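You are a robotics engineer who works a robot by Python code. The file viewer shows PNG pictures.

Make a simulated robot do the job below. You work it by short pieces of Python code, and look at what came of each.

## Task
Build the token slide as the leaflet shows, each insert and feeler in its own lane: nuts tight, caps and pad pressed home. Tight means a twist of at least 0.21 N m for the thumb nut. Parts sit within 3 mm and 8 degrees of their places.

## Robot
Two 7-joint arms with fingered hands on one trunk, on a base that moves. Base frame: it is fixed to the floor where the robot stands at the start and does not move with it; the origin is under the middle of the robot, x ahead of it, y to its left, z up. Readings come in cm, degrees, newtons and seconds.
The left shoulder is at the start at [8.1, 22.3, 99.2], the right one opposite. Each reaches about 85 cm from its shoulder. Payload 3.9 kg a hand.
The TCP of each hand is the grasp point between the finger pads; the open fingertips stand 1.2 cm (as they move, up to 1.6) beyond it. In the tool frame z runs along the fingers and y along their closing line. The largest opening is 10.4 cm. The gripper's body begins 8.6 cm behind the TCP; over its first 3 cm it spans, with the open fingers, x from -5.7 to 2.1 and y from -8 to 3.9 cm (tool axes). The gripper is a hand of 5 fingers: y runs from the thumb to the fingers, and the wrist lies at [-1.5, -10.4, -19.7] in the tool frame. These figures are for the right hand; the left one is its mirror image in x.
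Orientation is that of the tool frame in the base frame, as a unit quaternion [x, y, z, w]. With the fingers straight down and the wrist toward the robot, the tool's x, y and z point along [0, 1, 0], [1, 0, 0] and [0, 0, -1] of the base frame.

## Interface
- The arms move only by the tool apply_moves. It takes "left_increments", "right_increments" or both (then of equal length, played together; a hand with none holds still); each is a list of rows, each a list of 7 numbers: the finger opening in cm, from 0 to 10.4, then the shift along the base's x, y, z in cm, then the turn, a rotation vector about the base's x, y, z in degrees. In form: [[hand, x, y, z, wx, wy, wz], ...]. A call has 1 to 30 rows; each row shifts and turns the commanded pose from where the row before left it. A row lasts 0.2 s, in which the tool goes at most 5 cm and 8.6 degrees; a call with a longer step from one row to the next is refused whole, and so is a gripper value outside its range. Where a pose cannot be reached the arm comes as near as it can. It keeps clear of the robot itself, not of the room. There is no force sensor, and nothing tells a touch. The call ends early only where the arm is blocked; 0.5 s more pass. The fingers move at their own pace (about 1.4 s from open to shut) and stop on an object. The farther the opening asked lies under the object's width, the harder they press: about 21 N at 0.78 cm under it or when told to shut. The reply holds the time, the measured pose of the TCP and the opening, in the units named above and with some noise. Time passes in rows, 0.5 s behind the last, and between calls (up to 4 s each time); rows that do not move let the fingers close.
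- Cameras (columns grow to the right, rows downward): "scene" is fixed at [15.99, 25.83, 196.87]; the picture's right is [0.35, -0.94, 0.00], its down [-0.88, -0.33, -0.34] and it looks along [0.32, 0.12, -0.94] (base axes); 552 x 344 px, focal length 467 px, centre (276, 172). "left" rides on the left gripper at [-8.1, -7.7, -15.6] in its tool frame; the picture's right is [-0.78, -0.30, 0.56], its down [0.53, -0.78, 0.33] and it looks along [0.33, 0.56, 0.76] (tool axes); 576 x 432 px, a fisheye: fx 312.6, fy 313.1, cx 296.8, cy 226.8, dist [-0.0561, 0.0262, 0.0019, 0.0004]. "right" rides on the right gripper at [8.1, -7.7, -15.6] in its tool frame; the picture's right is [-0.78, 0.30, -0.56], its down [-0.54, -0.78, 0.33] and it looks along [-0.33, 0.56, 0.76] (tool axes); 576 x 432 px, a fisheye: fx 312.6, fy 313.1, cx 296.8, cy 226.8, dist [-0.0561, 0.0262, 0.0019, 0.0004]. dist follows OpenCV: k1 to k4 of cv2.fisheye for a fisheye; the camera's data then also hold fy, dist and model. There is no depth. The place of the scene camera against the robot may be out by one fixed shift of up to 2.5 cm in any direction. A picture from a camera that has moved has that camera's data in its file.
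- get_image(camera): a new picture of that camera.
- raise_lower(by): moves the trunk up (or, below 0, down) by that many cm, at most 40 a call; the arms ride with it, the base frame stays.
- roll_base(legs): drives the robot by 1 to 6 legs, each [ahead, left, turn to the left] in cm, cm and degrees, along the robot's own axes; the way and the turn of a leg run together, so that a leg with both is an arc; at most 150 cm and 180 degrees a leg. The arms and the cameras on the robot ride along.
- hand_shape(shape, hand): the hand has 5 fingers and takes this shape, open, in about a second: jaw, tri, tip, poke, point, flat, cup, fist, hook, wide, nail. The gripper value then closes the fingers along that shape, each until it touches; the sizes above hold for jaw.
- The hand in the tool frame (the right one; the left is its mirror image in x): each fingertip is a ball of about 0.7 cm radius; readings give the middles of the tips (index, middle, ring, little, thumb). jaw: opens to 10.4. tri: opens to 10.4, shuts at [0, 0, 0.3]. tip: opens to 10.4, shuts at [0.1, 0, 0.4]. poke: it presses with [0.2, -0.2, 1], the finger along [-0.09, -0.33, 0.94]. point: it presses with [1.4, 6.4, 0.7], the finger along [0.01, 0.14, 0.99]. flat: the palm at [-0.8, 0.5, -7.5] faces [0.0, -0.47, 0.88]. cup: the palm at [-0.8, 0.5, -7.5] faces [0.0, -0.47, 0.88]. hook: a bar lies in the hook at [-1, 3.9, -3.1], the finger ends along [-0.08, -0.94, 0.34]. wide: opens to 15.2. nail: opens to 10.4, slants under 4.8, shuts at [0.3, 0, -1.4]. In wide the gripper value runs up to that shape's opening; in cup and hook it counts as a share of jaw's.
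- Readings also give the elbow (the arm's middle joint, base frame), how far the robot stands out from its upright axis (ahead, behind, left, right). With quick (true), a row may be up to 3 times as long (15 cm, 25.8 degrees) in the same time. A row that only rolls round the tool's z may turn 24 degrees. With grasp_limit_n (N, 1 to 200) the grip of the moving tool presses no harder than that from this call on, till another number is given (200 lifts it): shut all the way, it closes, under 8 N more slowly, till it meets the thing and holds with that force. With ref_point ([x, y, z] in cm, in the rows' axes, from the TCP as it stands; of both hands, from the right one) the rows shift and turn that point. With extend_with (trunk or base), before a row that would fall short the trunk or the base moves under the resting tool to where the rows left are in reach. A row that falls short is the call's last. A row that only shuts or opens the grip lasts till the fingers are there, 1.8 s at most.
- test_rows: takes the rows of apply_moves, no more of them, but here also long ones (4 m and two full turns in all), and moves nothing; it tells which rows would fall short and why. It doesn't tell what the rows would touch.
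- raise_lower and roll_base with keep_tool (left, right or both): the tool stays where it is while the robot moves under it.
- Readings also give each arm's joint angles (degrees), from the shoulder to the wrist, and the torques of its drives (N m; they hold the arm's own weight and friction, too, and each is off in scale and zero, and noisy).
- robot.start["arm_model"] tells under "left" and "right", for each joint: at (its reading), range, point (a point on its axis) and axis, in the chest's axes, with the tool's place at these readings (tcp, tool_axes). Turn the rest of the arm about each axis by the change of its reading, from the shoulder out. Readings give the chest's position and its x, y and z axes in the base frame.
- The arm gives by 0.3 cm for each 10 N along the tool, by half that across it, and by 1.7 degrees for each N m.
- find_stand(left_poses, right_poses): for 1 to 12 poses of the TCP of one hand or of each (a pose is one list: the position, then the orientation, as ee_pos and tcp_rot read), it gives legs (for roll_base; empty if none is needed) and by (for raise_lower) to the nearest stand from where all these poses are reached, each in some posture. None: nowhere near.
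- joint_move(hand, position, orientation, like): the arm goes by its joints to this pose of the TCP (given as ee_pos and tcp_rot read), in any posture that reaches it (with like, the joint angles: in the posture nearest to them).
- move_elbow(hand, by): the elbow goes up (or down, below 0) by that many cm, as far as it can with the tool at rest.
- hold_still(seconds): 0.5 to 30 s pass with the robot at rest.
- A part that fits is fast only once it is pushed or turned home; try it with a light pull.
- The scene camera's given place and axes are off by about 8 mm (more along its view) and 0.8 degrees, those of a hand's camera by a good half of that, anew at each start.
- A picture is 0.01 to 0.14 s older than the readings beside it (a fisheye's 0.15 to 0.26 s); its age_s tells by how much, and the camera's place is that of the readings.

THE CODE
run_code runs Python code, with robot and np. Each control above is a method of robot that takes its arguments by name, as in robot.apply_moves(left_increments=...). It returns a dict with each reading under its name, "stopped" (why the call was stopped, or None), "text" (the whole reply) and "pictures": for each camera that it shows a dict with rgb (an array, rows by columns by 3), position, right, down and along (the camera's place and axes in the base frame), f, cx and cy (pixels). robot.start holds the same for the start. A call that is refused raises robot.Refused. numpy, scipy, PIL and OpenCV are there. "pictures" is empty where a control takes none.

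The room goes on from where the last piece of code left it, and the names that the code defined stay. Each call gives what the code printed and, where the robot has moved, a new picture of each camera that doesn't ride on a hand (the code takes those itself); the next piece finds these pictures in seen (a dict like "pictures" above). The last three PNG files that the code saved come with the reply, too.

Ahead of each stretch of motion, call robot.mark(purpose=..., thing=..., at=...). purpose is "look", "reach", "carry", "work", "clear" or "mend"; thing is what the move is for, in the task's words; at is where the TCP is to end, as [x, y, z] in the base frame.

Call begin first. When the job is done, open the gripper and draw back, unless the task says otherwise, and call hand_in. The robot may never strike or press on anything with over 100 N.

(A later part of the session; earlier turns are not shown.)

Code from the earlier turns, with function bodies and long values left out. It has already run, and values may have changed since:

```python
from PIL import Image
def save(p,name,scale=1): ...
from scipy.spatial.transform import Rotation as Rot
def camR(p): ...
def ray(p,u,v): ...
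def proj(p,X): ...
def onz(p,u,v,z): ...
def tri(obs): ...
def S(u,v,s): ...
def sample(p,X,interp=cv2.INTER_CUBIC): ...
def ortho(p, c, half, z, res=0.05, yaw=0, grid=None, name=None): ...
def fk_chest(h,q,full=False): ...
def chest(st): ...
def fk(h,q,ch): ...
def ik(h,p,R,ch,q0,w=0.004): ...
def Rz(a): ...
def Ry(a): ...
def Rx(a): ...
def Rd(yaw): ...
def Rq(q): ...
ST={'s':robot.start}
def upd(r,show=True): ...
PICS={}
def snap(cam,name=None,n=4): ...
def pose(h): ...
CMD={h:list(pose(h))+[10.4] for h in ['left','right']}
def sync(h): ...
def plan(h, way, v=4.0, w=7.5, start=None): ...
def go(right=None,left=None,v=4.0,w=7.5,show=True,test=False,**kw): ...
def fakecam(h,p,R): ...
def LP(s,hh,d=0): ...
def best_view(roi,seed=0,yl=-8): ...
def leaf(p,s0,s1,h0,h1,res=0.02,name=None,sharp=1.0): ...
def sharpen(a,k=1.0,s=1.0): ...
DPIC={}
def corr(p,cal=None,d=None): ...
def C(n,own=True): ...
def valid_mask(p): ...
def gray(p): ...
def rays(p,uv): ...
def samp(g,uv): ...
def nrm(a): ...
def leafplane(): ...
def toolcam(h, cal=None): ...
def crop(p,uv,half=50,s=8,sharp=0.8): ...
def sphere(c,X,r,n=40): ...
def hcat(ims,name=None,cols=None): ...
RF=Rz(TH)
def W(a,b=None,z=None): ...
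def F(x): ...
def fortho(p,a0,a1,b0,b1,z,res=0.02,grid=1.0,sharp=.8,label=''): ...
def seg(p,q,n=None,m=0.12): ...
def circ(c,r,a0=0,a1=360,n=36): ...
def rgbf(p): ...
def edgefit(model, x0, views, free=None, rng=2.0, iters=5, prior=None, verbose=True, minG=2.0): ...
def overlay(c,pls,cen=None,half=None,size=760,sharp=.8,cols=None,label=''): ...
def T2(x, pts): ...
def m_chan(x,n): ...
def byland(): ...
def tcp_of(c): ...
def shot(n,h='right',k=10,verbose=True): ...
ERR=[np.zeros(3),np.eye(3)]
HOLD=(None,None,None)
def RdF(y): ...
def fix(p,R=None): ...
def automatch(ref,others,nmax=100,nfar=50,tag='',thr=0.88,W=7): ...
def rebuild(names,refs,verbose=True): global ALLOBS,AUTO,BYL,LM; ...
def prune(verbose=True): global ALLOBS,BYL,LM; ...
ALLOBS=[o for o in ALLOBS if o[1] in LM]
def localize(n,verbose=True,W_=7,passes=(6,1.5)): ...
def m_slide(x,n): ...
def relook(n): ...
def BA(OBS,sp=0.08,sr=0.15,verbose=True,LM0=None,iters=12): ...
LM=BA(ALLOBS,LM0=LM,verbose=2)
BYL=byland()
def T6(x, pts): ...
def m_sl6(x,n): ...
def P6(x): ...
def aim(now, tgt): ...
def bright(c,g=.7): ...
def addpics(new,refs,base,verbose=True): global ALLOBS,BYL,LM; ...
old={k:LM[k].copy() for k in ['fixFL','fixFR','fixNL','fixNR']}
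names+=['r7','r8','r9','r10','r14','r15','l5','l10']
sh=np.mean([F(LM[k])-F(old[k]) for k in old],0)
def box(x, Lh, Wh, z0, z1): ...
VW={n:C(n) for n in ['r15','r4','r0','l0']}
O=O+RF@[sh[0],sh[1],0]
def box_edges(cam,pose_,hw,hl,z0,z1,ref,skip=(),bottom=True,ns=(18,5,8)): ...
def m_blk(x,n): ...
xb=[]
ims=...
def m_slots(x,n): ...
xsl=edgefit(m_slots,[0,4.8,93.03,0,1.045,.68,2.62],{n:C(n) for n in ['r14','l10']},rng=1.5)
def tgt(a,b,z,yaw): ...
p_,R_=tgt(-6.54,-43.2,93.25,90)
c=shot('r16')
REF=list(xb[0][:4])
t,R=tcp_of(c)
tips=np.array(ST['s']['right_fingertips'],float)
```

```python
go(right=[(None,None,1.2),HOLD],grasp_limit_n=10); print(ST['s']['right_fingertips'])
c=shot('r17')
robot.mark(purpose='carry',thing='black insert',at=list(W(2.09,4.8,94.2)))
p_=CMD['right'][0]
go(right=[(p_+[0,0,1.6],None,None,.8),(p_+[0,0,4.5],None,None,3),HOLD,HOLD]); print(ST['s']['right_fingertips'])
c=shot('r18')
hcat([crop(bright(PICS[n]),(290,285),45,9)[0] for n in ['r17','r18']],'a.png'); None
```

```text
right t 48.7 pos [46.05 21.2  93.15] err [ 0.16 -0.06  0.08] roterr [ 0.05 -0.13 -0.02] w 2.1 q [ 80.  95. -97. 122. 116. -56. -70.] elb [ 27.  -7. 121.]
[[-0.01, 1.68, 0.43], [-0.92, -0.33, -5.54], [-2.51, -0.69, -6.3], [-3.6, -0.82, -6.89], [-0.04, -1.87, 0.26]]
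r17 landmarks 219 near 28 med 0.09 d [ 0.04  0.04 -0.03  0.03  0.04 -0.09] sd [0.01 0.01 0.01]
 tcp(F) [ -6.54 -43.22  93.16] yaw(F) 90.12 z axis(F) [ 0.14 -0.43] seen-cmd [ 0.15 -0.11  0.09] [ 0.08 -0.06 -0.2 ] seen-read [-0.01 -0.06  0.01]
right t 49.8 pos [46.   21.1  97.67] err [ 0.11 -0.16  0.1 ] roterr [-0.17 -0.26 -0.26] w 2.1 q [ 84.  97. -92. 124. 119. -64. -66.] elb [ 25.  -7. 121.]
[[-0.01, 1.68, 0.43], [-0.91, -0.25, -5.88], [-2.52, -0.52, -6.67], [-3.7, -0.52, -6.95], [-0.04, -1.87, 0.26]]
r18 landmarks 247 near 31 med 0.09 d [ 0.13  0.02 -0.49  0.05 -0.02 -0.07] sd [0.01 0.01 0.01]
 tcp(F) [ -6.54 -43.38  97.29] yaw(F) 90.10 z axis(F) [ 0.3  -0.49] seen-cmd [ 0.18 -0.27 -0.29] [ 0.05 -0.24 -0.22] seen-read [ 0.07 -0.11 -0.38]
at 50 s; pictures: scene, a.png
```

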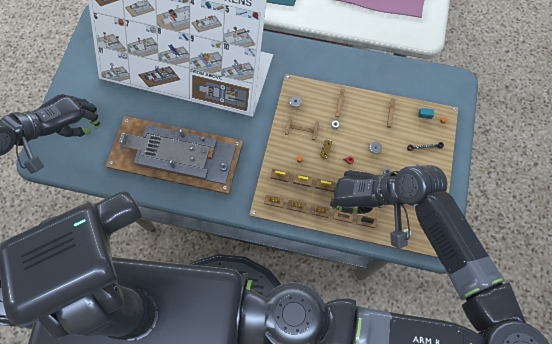

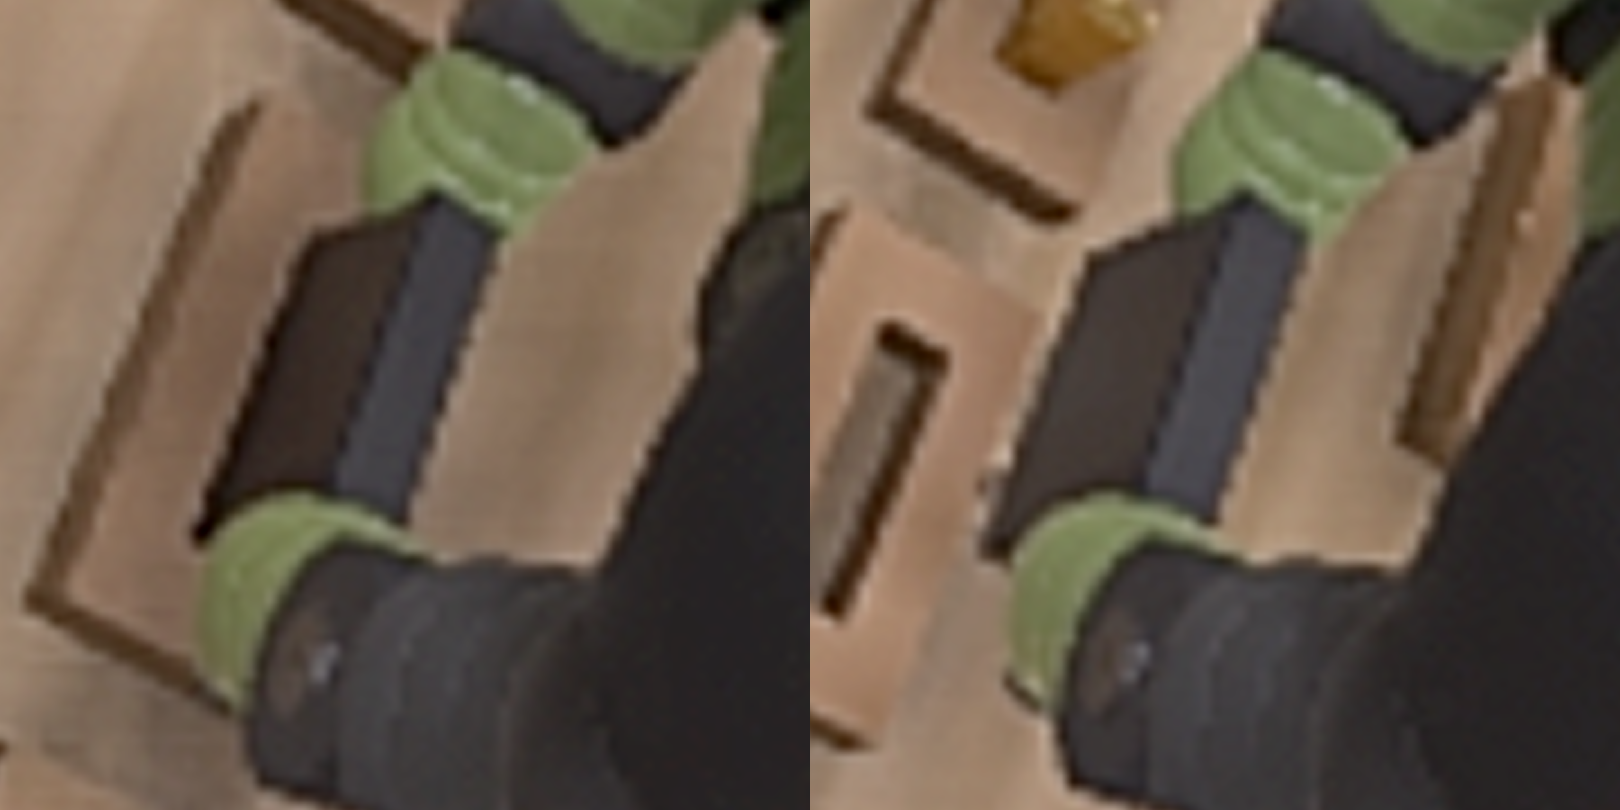

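```python
_shot=shot
def shot(n,h='right',k=10,verbose=True):
    if ST.get('rested')!=ST['s']['clock']:
        upd(robot.hold_still(seconds=0.5),False); ST['rested']=ST['s']['clock']
    return _shot(n,h,k,verbose)
ERR[0]=np.array([.12,-.08,.08]); ERR[1]=np.eye(3)
p_,R_=tgt(2.09,4.8,95.8,90)
way=[(W(-2,-14,101),RdF(90),None,4.5),(W(2.09,3,100),R_,None,4.5),(p_+[0,0,1],R_,None,2.5),(p_,R_,None,1)]
go(right=way)
c=shot('r19'); l=shot('l11','left')
hcat([crop(bright(c),(280,285),55,8)[0],crop(bright(l),proj(l,W(2.09,4.8,94.5)),40,11,1.3)[0]],'a.png'); None
```

```text
right t 53.9 pos [48.21 69.91 95.74] err [ 0.28 -0.06  0.02] roterr [ 0.11  0.12 -0.27] w 2.03 q [ 85.  10. -94.  89.  87. -48.  -5.] elb [ 51.  29. 118.]
r19 landmarks 56 near 48 med 0.36 d [ 0.03  0.1  -0.17 -0.04 -0.1  -0.06] sd [0.02 0.01 0.01]
 tcp(F) [ 2.19  4.72 95.81] yaw(F) 89.80 z axis(F) [0.04 0.09] seen-cmd [ 0.23 -0.15  0.09] [ 0.09 -0.03 -0.2 ] seen-read [-0.01 -0.25  0.11]
l11 landmarks 216 near 157 med 0.10 d [ 0.13  0.02 -0.08 -0.05  0.04  0.01] sd [0.01 0.01 0.01]
at 54 s; pictures: scene, a.png
```

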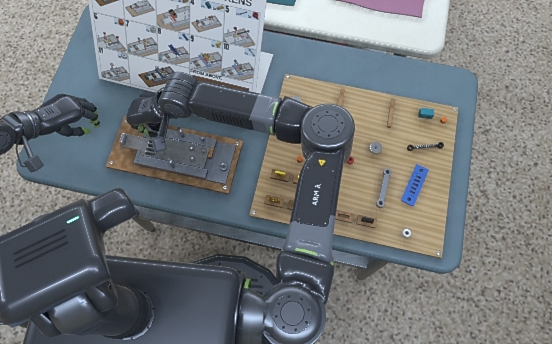

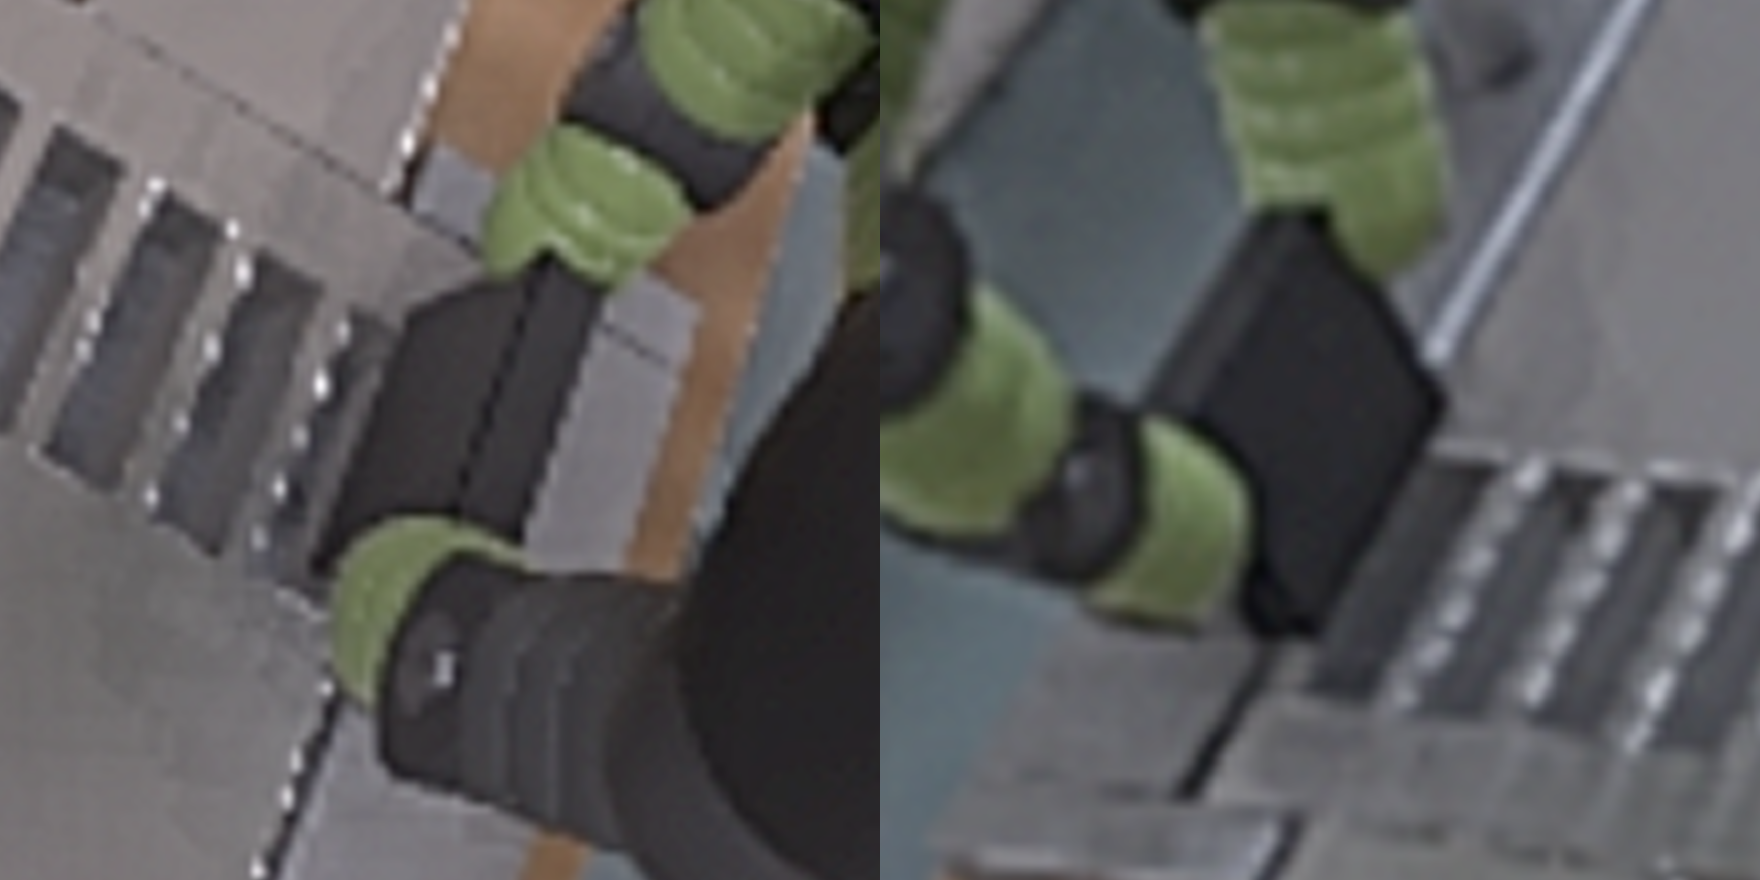

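```python
addpics(['r19','l11','r16'],['r19'],names); names+=['r19','l11','r16']
print(DPIC['r19'],DPIC['l11']); relook('r19')
def slots_in(x,lanes,sides=(-1,1),ends=(-1,1)):
    a0,b0,z,yaw,pit,wd,L=x; E=[]
    for k in lanes:
        a=(3-k)*pit; E+=[seg((a+s*wd/2,-L/2,0),(a+s*wd/2,L/2,0),14,.15) for s in sides]+[seg((a-wd/2,s*L/2,0),(a+wd/2,s*L/2,0),5,.1) for s in ends]
    return [T2([a0,b0,z,yaw],e) for e in E]
xsl=edgefit(m_slots,xsl,{n:C(n) for n in ['r14','l10']},rng=1.5)
for n in ['r19','l11']: edgefit(lambda x,n:slots_in(x,[2,3,4,5]),xsl,{n:C(n)},free=[0,1],rng=1.5)
xsl2=edgefit(lambda x,n:slots_in(x,[2,3,4,5]),xsl,{n:C(n) for n in ['r19','l11']},free=[0,1,2,3],rng=1.5)
def m_ins(x,n):  # origin: middle of the top face
    w,l_,H=x[6]/2,x[7]/2,x[8]
    if n[0]=='r': E=[seg((-w,-l_,-H),(-w,l_,-H),18),seg((-w,-.9,0),(-w,l_,0),14),seg((w,-.9,0),(w,l_,0),14),seg((-w,l_,0),(w,l_,0),5,.1),seg((-w,l_,0),(-w,l_,-H),12,.25)]
    else: E=[seg((-w,-l_,-H),(-w,l_,-H),18),seg((w,-l_,0),(w,.9,0),14),seg((-w,-l_,0),(w,-l_,0),5,.1),seg((-w,-l_,0),(-w,-l_,-H),12,.25),seg((-w,l_,-H),(w,l_,-H),4,.15),seg((-w,-l_,0),(-w,.8,0),12)]
    return [T6(x,e) for e in E]
xi=edgefit(m_ins,[2.19,4.72,95.85,0,0,0,.6,2.5,2.1],{n:C(n) for n in ['r19','l11']},rng=2.5)
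print('bottom centre',F(T6(xi,[0,0,-xi[8]])))
hcat([overlay(bright(C(n)),m_ins(xi,n)+slots_in(xsl2,[1,2,3]),cen=W(1.8,4.8,94.3),half=45 if n[0]=='r' else 32,size=850) for n in ['r19','l11']],'a.png'); None
```

```text
cost 2398.3 obs 7851 iters 3 tip rms px 0.96
left [-0.   -0.05  0.53 -0.25 -0.05  0.07] [0.06 0.05 0.07 0.07 0.07 0.07]
right [ 0.17  0.2  -0.4   0.26  0.14  0.17] [0.03 0.03 0.06 0.05 0.05 0.05]
[ 0.03  0.06 -0.14  0.03 -0.02 -0.06] [ 0.11  0.01 -0.06 -0.04  0.03  0.01]
 tcp(F) [ 2.17  4.7  95.83] yaw(F) 89.80 z axis(F) [-0.02  0.16] seen-cmd [ 0.21 -0.17  0.11] [ 0.16  0.04 -0.2 ]
fit [-0.    4.78 92.94 -0.01  1.05  0.7   2.66] sd [0.01 0.01 0.01 0.17 0.   0.01 0.01] rms 0.21
fit [-0.02  4.8  92.94 -0.01  1.05  0.7   2.66] sd [0.01 0.01] rms 0.31
fit [-0.04  4.78 92.94 -0.01  1.05  0.7   2.66] sd [0.01 0.01] rms 0.28
fit [-0.03  4.79 92.94  0.14  1.05  0.7   2.66] sd [0.01 0.01 0.01 0.21] rms 0.29
fit [ 2.3   4.79 95.78 -0.71 -0.83  3.04  0.59  2.56  2.16] sd [0.02 0.03 0.02 0.72 1.03 0.65 0.02 0.03 0.03] rms 0.18
bottom centre [ 2.18  4.76 93.62]
at 54 s; pictures: a.png
```

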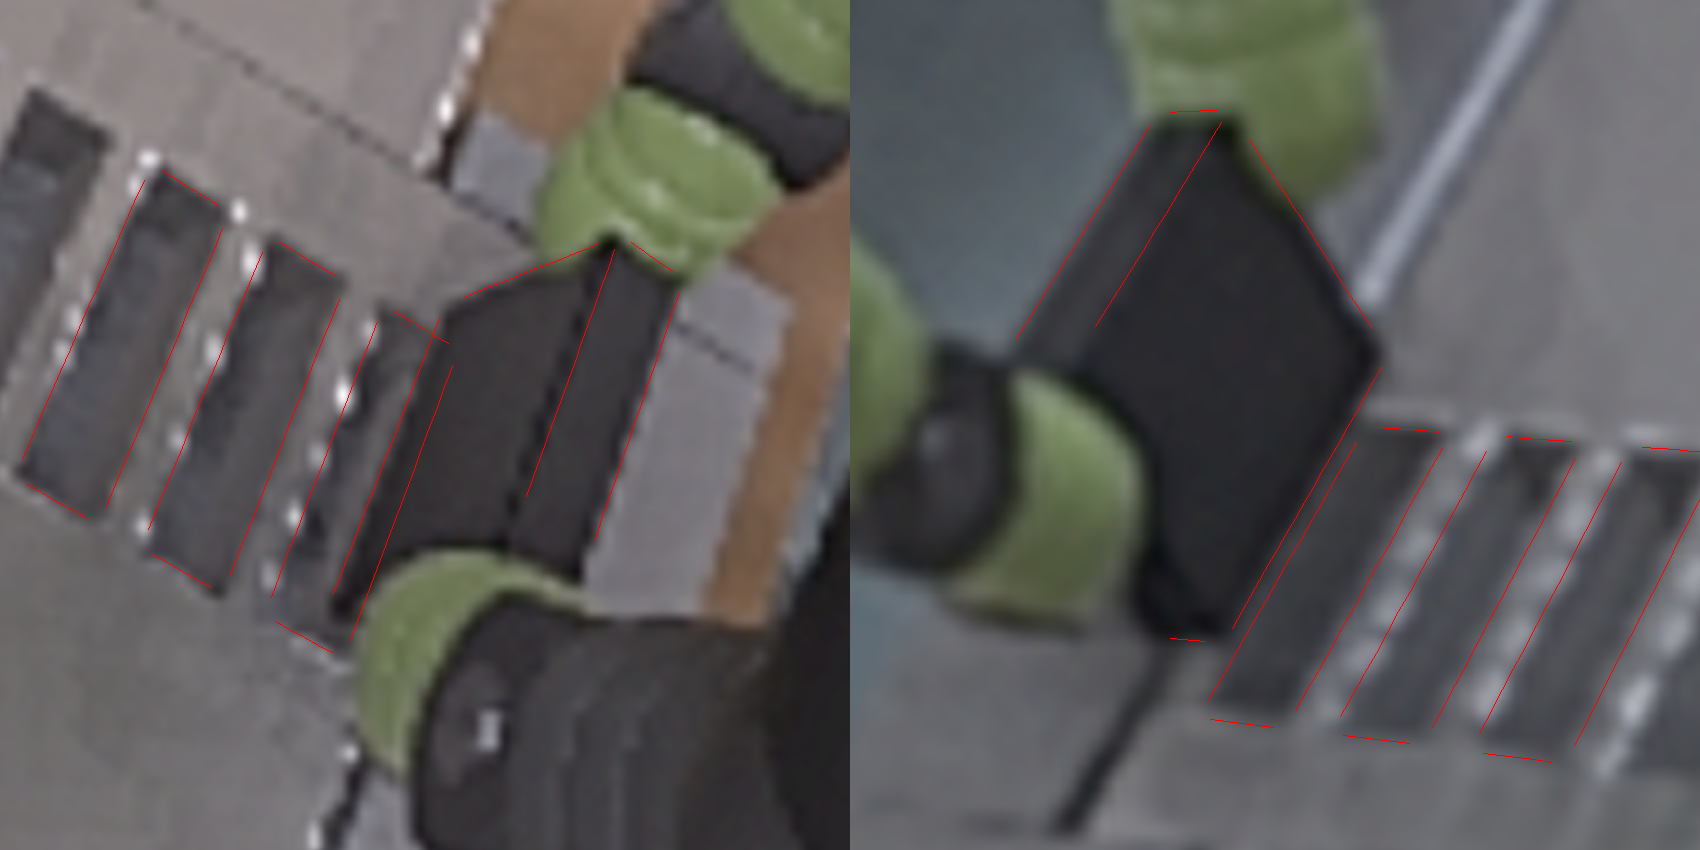

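```python
CNT={'n':20}
def both(verbose=False):
    k=CNT['n']; CNT['n']+=1; c=shot('r%d'%k,verbose=verbose); l=shot('l%d'%k,'left',verbose=False)
    t,R=tcp_of(c); print('pic',k,'lm',len(c.get('obs',[])),len(l.get('obs',[])),'tcp(F)',F(t),'seen-cmd',RF.T@ERR[0],'w',ST['s']['right_grip_width'])
    return {'r%d'%k:c,'l%d'%k:l}
def part_target(x,H,a,b,zb,yaw=0,ra=0,rb=0):
    # pose (origin at the top) whose bottom centre is at a,b,zb
    v=Rz(yaw)@Rx(ra)@Ry(rb)@[0,0,H]; return [a+v[0],b+v[1],zb+v[2],yaw,ra,rb]
def show(V,model,x,cen,extra=[],hr=45,hl=32,name='a.png',size=800):
    hcat([overlay(bright(c),(model(x,n) if model else [])+extra,cen=cen,half=hr if n[0]=='r' else hl,size=size,sharp=.8 if n[0]=='r' else 1.3,label=n) for n,c in V.items()],name)
t6=part_target(xi,xi[8],2.07,4.79,93.1,0,0,1.0)
p_,R_=aim(xi,t6); go(right=[(p_,R_,None,.3)],show=False)
V=both(); xi=edgefit(m_ins,np.r_[t6,xi[6:]],V,free=range(6),rng=2); print('bottom',F(T6(xi,[0,0,-xi[8]])))
xsl2=edgefit(lambda x,n:slots_in(x,[2,3,4,5]),xsl2,V,free=[0,1],rng=1.5)
show(V,m_ins,xi,W(1.8,4.8,94),slots_in(xsl2,[1,2]))
```

```text
pic 20 lm 114 217 tcp(F) [ 1.88  4.69 95.25] seen-cmd [ 0.09 -0.2   0.05] w 2.02
fit [ 2.03  4.8  95.17  0.03 -0.05  1.24  0.59  2.56  2.16] sd [0.01 0.03 0.01 0.71 1.   0.41] rms 0.26
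bottom [ 1.98  4.8  93.02]
fit [-0.03  4.79 92.94  0.14  1.05  0.7   2.66] sd [0.   0.01] rms 0.30
at 56 s; pictures: scene, a.png
```

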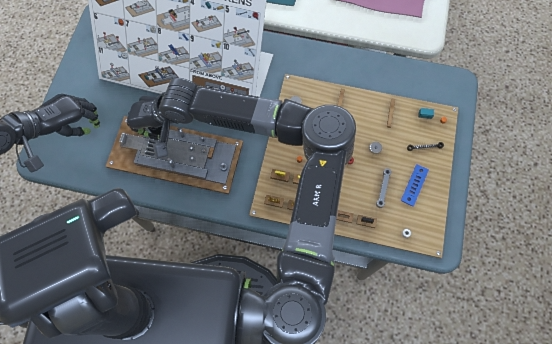

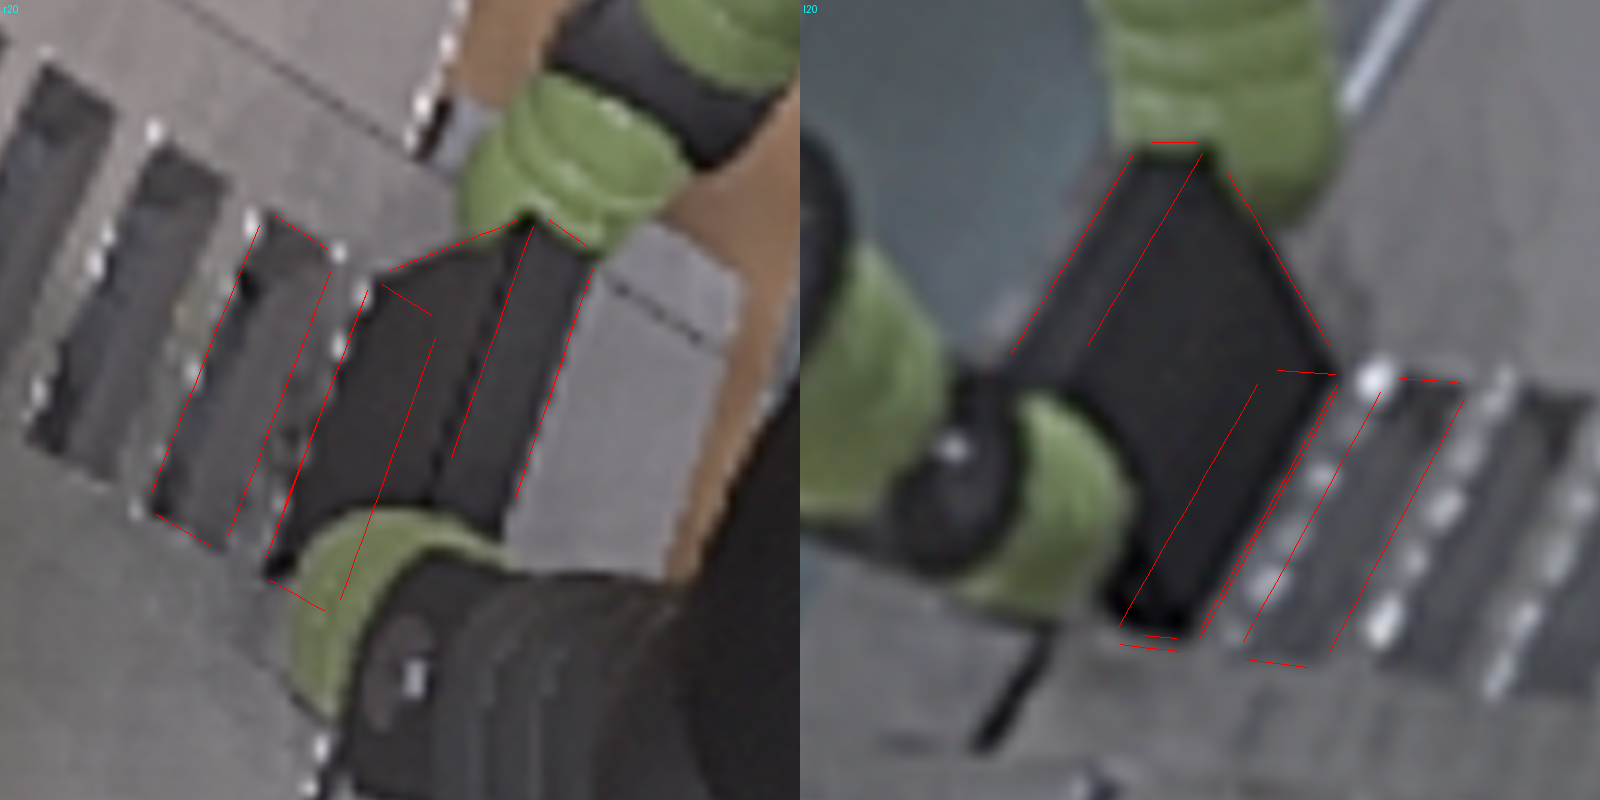

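```python
def nudge(da=0,db=0,dz=0,v=.3,g=None,show=False): return go(right=[(CMD['right'][0]+RF@[da,db,dz],None,g,v)],show=show)
nudge(.10,0,0.02)
V=both(); xi=edgefit(m_ins,xi+np.r_[.1,np.zeros(8)],V,free=range(6),rng=2); bt=F(T6(xi,[0,0,-xi[8]])); print('bottom',bt)
if abs(bt[0]-2.08)<.04 and abs(bt[1]-4.79)<.05:
    nudge(0,0,-.5,.17); V=both(); xi[2]-=.5; xi=edgefit(lambda x,n:[e for k,e in enumerate(m_ins(x,n)) if k!=0 and not(n[0]=='l' and k==4)],xi,V,free=range(6),rng=2); print('bottom',F(T6(xi,[0,0,-xi[8]])))
show(V,m_ins,xi,W(1.8,4.8,94),slots_in(xsl2,[1,2]))
```

```text
pic 21 lm 116 217 tcp(F) [ 2.02  4.63 95.27] seen-cmd [ 0.13 -0.26  0.06] w 2.02
fit [ 2.19  4.8  95.18 -1.85 -2.2   5.69  0.59  2.56  2.16] sd [0.01 0.03 0.01 0.88 1.31 0.45] rms 0.35
bottom [ 1.97  4.73 93.03]
at 57 s; pictures: scene, a.png
```

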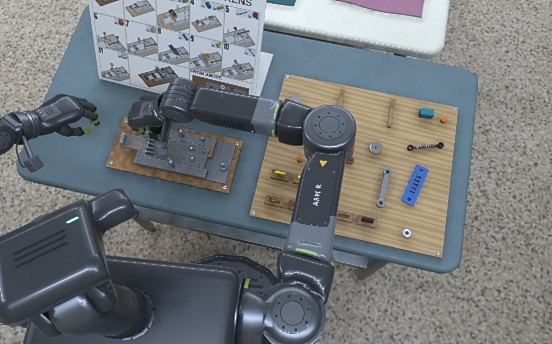

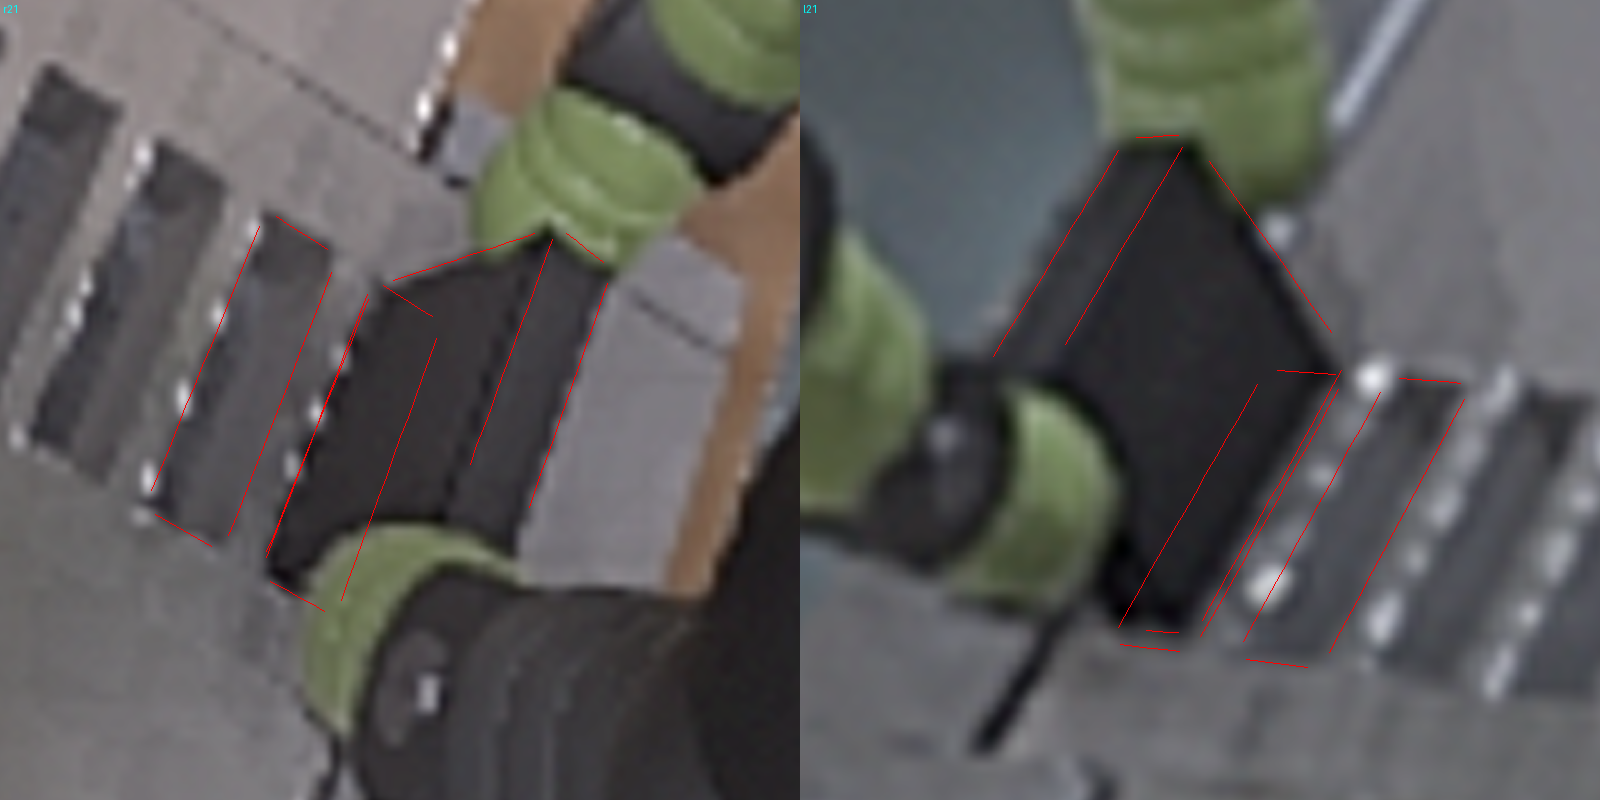

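```python
t6=part_target(xi,xi[8],2.09,4.79,93.25,-0.5,-1,1.5)
p_,R_=aim(xi,t6); go(right=[(CMD['right'][0]+[0,0,.22],None,None),(p_,R_,None,.3)],show=False)
V=both(); xi=edgefit(m_ins,np.r_[t6,xi[6:]],V,free=range(6),rng=2); print('bottom',F(T6(xi,[0,0,-xi[8]])))
show(V,m_ins,xi,W(1.8,4.8,94),slots_in(xsl2,[1,2]))
```

```text
pic 22 lm 107 221 tcp(F) [ 1.96  4.69 95.5 ] seen-cmd [ 0.11 -0.21  0.07] w 2.02
fit [ 2.09  4.78 95.46  1.86  1.8  -3.56  0.59  2.56  2.16] sd [0.01 0.03 0.01 0.69 0.95 0.39] rms 0.20
bottom [ 2.22  4.85 93.31]
at 58 s; pictures: scene, a.png
```

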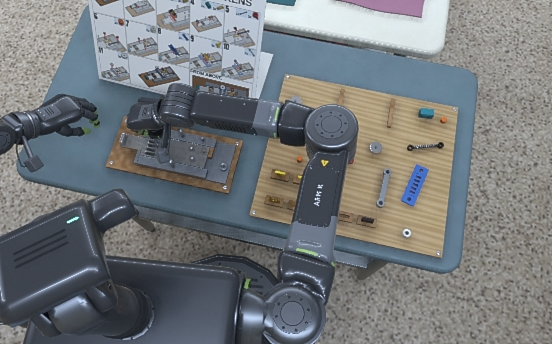

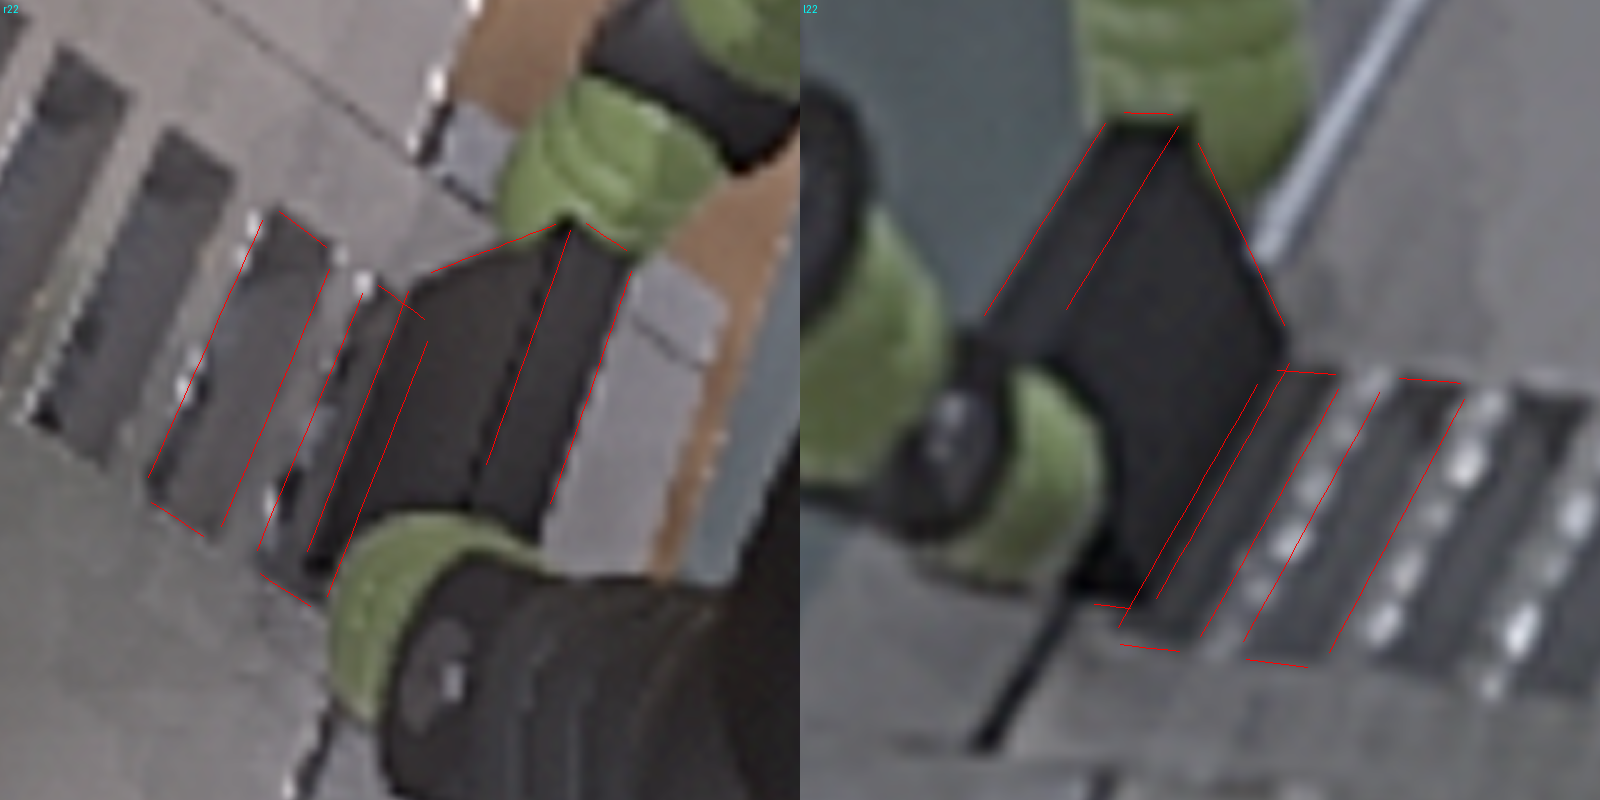

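```python
def X6(p,R):
    Rf=RF.T@R; e=Rot.from_matrix(Rf).as_euler('ZXY',degrees=True); return np.r_[F(p),e]
def inhand(x,c):
    t,R=tcp_of(c); p0,Rp=P6(x); return R.T@(p0-t),R.T@Rp
def placed(ih,c):
    t,R=tcp_of(c); return X6(t+R@ih[0],R@ih[1])
x19=np.array([2.3,4.79,95.78,-0.71,-0.83,3.04]); A=inhand(x19,C('r19')); B=inhand(xi,C('r22')); print(A[0],B[0],Rot.from_matrix(A[1].T@B[1]).as_rotvec(degrees=True))
def fit_inhand(model,x0,pairs,free=range(6),**kw):
    # one pose in the hand for several picture pairs; x0 is the pose in the last pair
    last=pairs[-1][0]; V={};D={}
    for rn,*o in pairs:
        for n in [rn]+o: V[n]=C(n); D[n]=tcp_of(C(rn))
    t0,R0_=tcp_of(C(last))
    def m(x,n):
        t,R=D[n]; M=R@R0_.T; return [(e-t0)@M.T+t for e in model(x,n)]
    return edgefit(m,x0,V,free=free,**kw)
xi=fit_inhand(m_ins,xi,[('r19','l11'),('r22','l22')],free=range(9),rng=1.5)
IH=inhand(xi,C('r22')); H_=xi[8]; print(IH[0],'bottom now',F(T6(xi,[0,0,-H_])))
for n in ['r20','r21']: x=placed(IH,C(n)); print(n,x,F(T6(x,[0,0,-H_])))
t6=part_target(xi,H_,2.08,4.79,93.1,0,0,0)
p_,R_=aim(xi,t6); go(right=[(p_,R_,None,.3)],show=False)
V=both(); rn=list(V)[0]; x=placed(IH,V[rn]); print(x,'bottom',F(T6(x,[0,0,-H_])))
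```

```text
[-0.13  0.09  0.05] [-0.13  0.08  0.06] [ 0.88 -0.28  0.25]
fit [ 2.1   4.8  95.45  1.52  1.08 -3.26  0.59  2.56  2.14] sd [0.01 0.02 0.02 0.56 0.72 0.47 0.01 0.03 0.02] rms 0.18
[-0.13  0.1   0.06] bottom now [ 2.22  4.84 93.31]
r20 [ 2.02  4.79 95.19 -0.28  0.1   1.02] [ 1.98  4.79 93.05]
r21 [ 2.15  4.73 95.21 -0.27  0.13  1.04] [ 2.11  4.74 93.07]
pic 23 lm 118 221 tcp(F) [ 1.9   4.64 95.34] seen-cmd [ 0.07 -0.26  0.12] w 2.01
[ 2.04  4.74 95.29 -0.22  0.04  0.33] bottom [ 2.03  4.74 93.15]
at 60 s; pictures: scene
```

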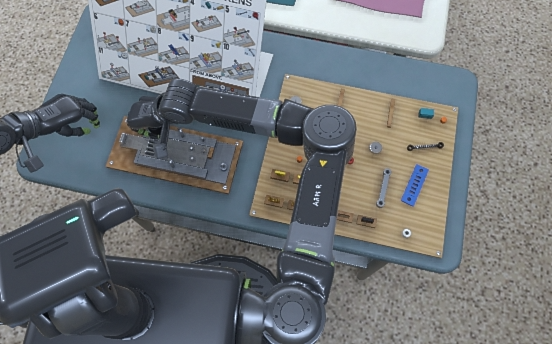

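```python
p0=CMD['right'][0]
go(right=[(p0+RF@[.04,.05,-.05],None,None),(p0+RF@[.04,.05,-.75],None,None,.2)],show=False)
V=both(); rn=list(V)[0]; x=placed(IH,V[rn]); print(x,'bottom',F(T6(x,[0,0,-H_])))
show(V,m_ins,np.r_[x,xi[6:]],W(1.8,4.8,94),slots_in(xsl2,[1,2]))
```

```text
pic 24 lm 112 219 tcp(F) [ 1.78  4.75 94.99] seen-cmd [-0.09 -0.2   0.52] w 2.03
[ 1.92  4.85 94.94 -0.2   0.18  0.3 ] bottom [ 1.91  4.86 92.79]
at 61 s; pictures: scene, a.png
```

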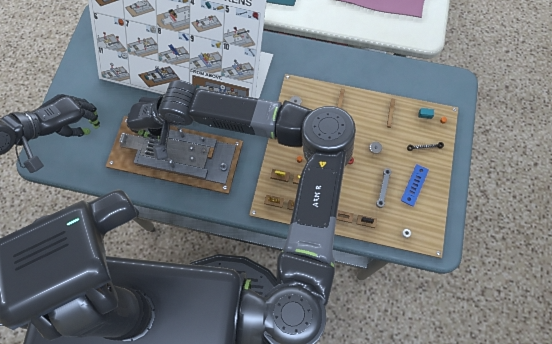

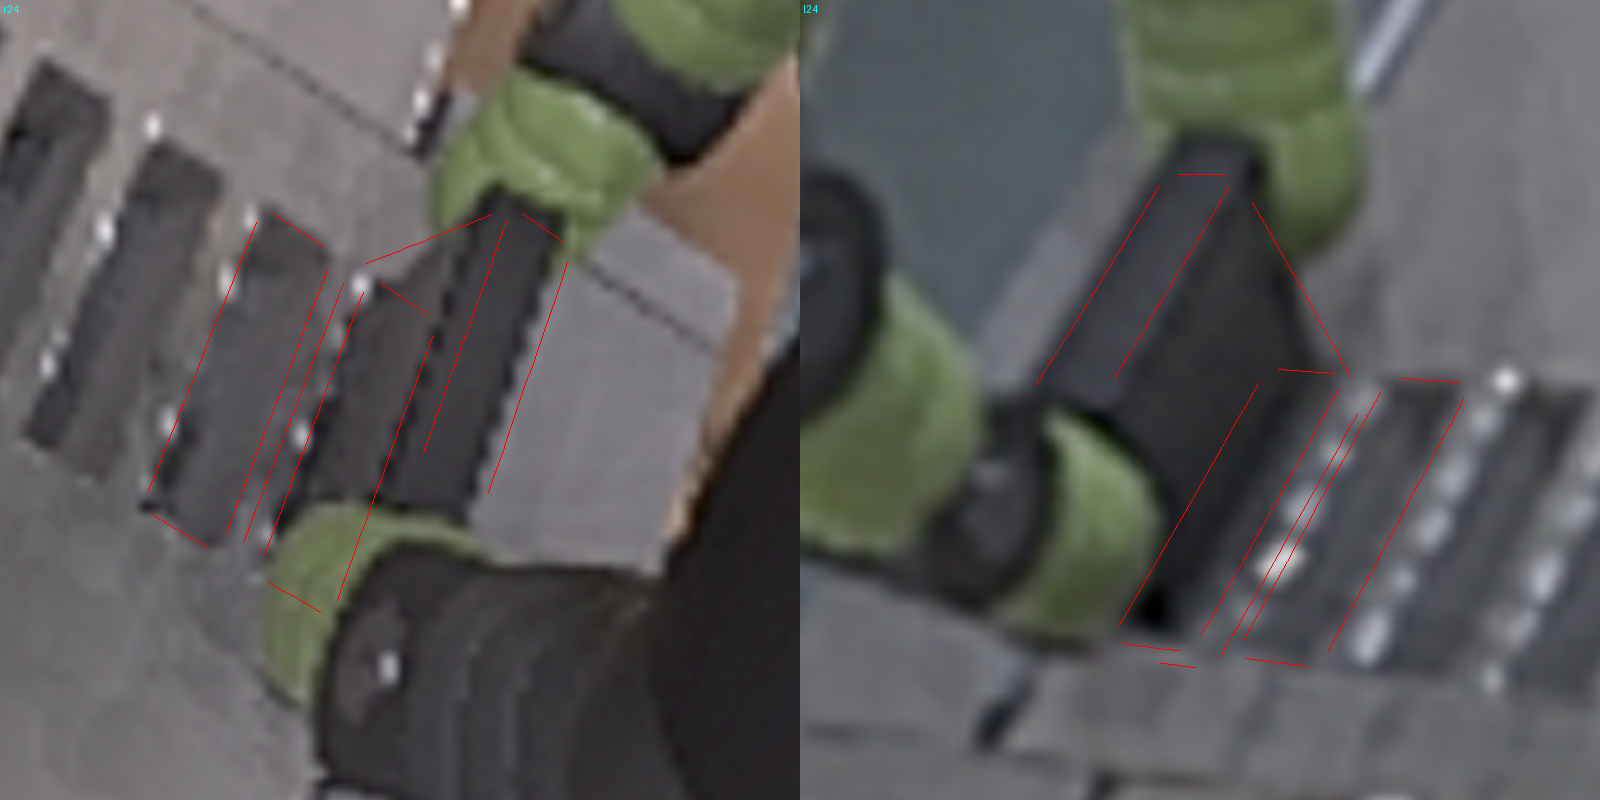

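```python
def m_ins_top(x,n): return [e for k,e in enumerate(m_ins(x,n)) if k!=0 and not(n[0]=='l' and k==4)]
xr=edgefit(m_ins_top,np.r_[1.8,4.85,95.1,0,0,-10,xi[6:]],V,free=range(6),rng=2.5); print('bottom',F(T6(xr,[0,0,-H_])))
xr2=edgefit(m_ins,xr,V,free=range(6),rng=1.5); print('bottom',F(T6(xr2,[0,0,-H_])))
print(inhand(xr,V[rn])[0],IH[0])
show(V,m_ins,xr2,W(1.8,4.8,94),slots_in(xsl2,[1]),hr=35,hl=25)
hcat([crop(bright(PICS[n],.55),(290,285),35,8)[0] for n in ['r19','r23','r24']],'b.png'); None
```

```text
fit [  1.54   4.75  95.33   1.41   1.85 -16.71   0.59   2.56   2.14] sd [0.02 0.03 0.02 0.77 1.41 0.75] rms 0.35
bottom [ 2.15  4.83 93.28]
fit [  1.61   4.83  95.25  -0.27  -0.08 -13.2    0.59   2.56   2.14] sd [0.02 0.04 0.02 0.86 1.45 0.47] rms 0.35
bottom [ 2.1   4.82 93.17]
[ 0.23  0.01 -0.35] [-0.13  0.1   0.06]
at 61 s; pictures: a.png, b.png
```

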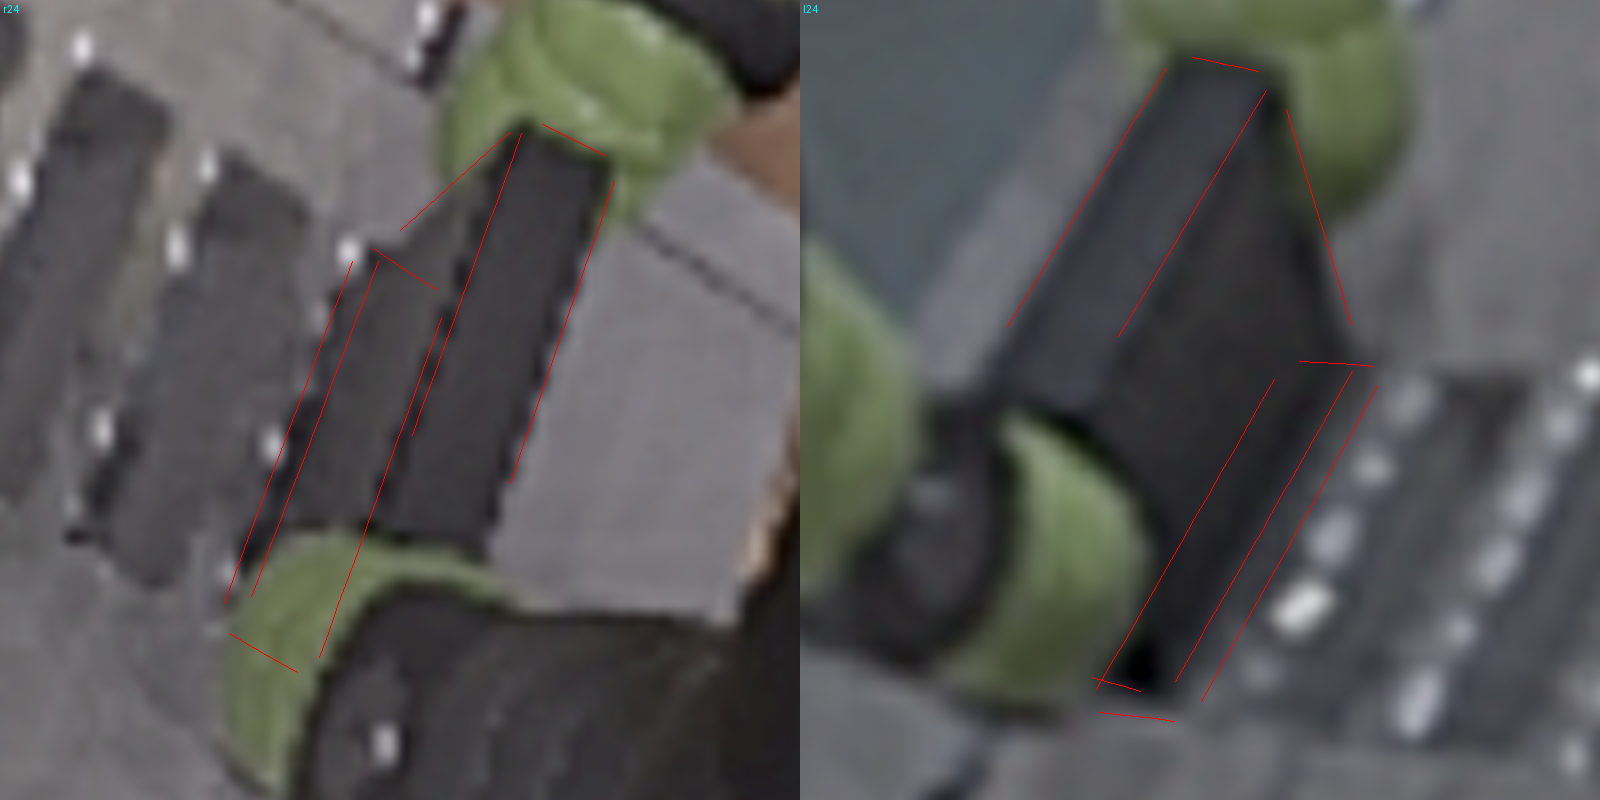

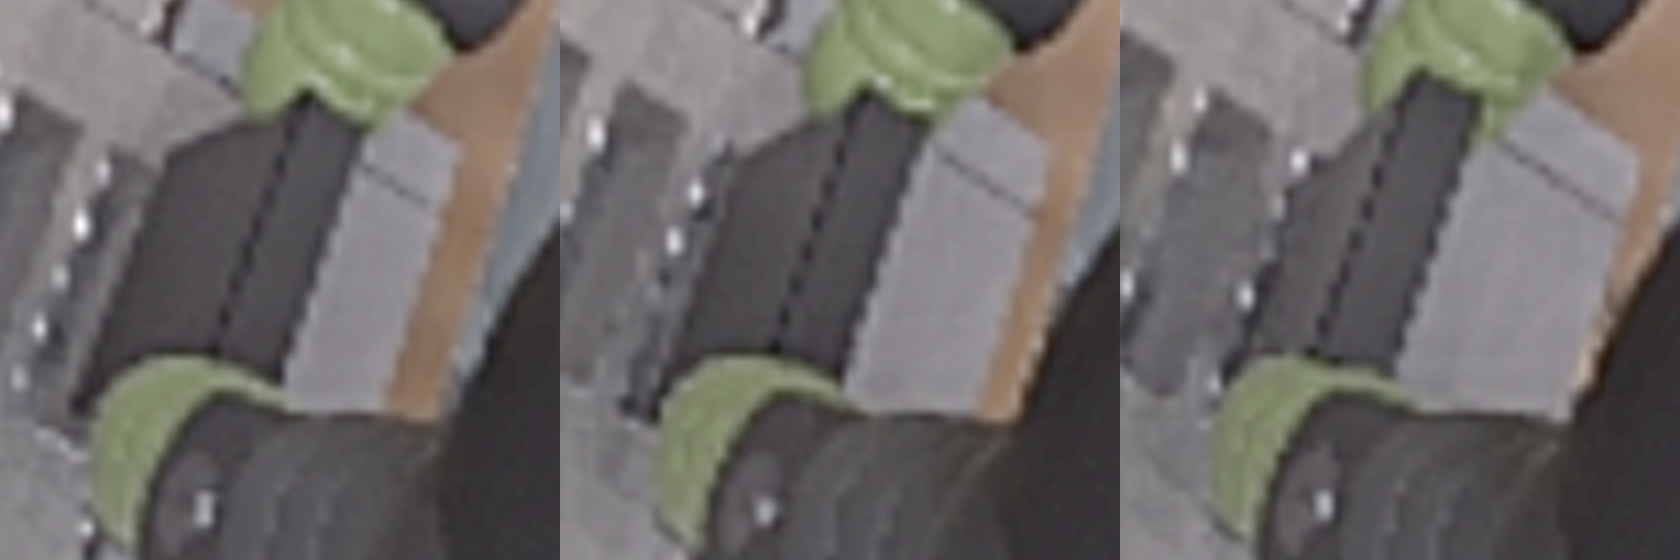

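```python
def stretch(im,lo=0,hi=110):
    a=np.asarray(im).astype(np.float32); return Image.fromarray(np.clip((a-lo)/(hi-lo)*255,0,255).astype(np.uint8))
a=stretch(crop(PICS['rB'],(148,60),26,11,1.5)[0],0,200)
ims=[a]+[stretch(crop(C(n),proj(C(n),W(2.1,4.8,z)),24,11.9,1.5)[0],10,110) for n,z in [('l11',94.6),('l22',94.3),('l20',94.1),('l23',94.1),('l24',94.1)]]
hcat(ims,'a.png',3)
hcat([stretch(crop(PICS[n],(280,285),30,9.5,1.2)[0],10,130) for n in ['r18','r19','r22','r20','r23','r24']],'b.png',3); None
```

```text
at 61 s; pictures: a.png, b.png
```

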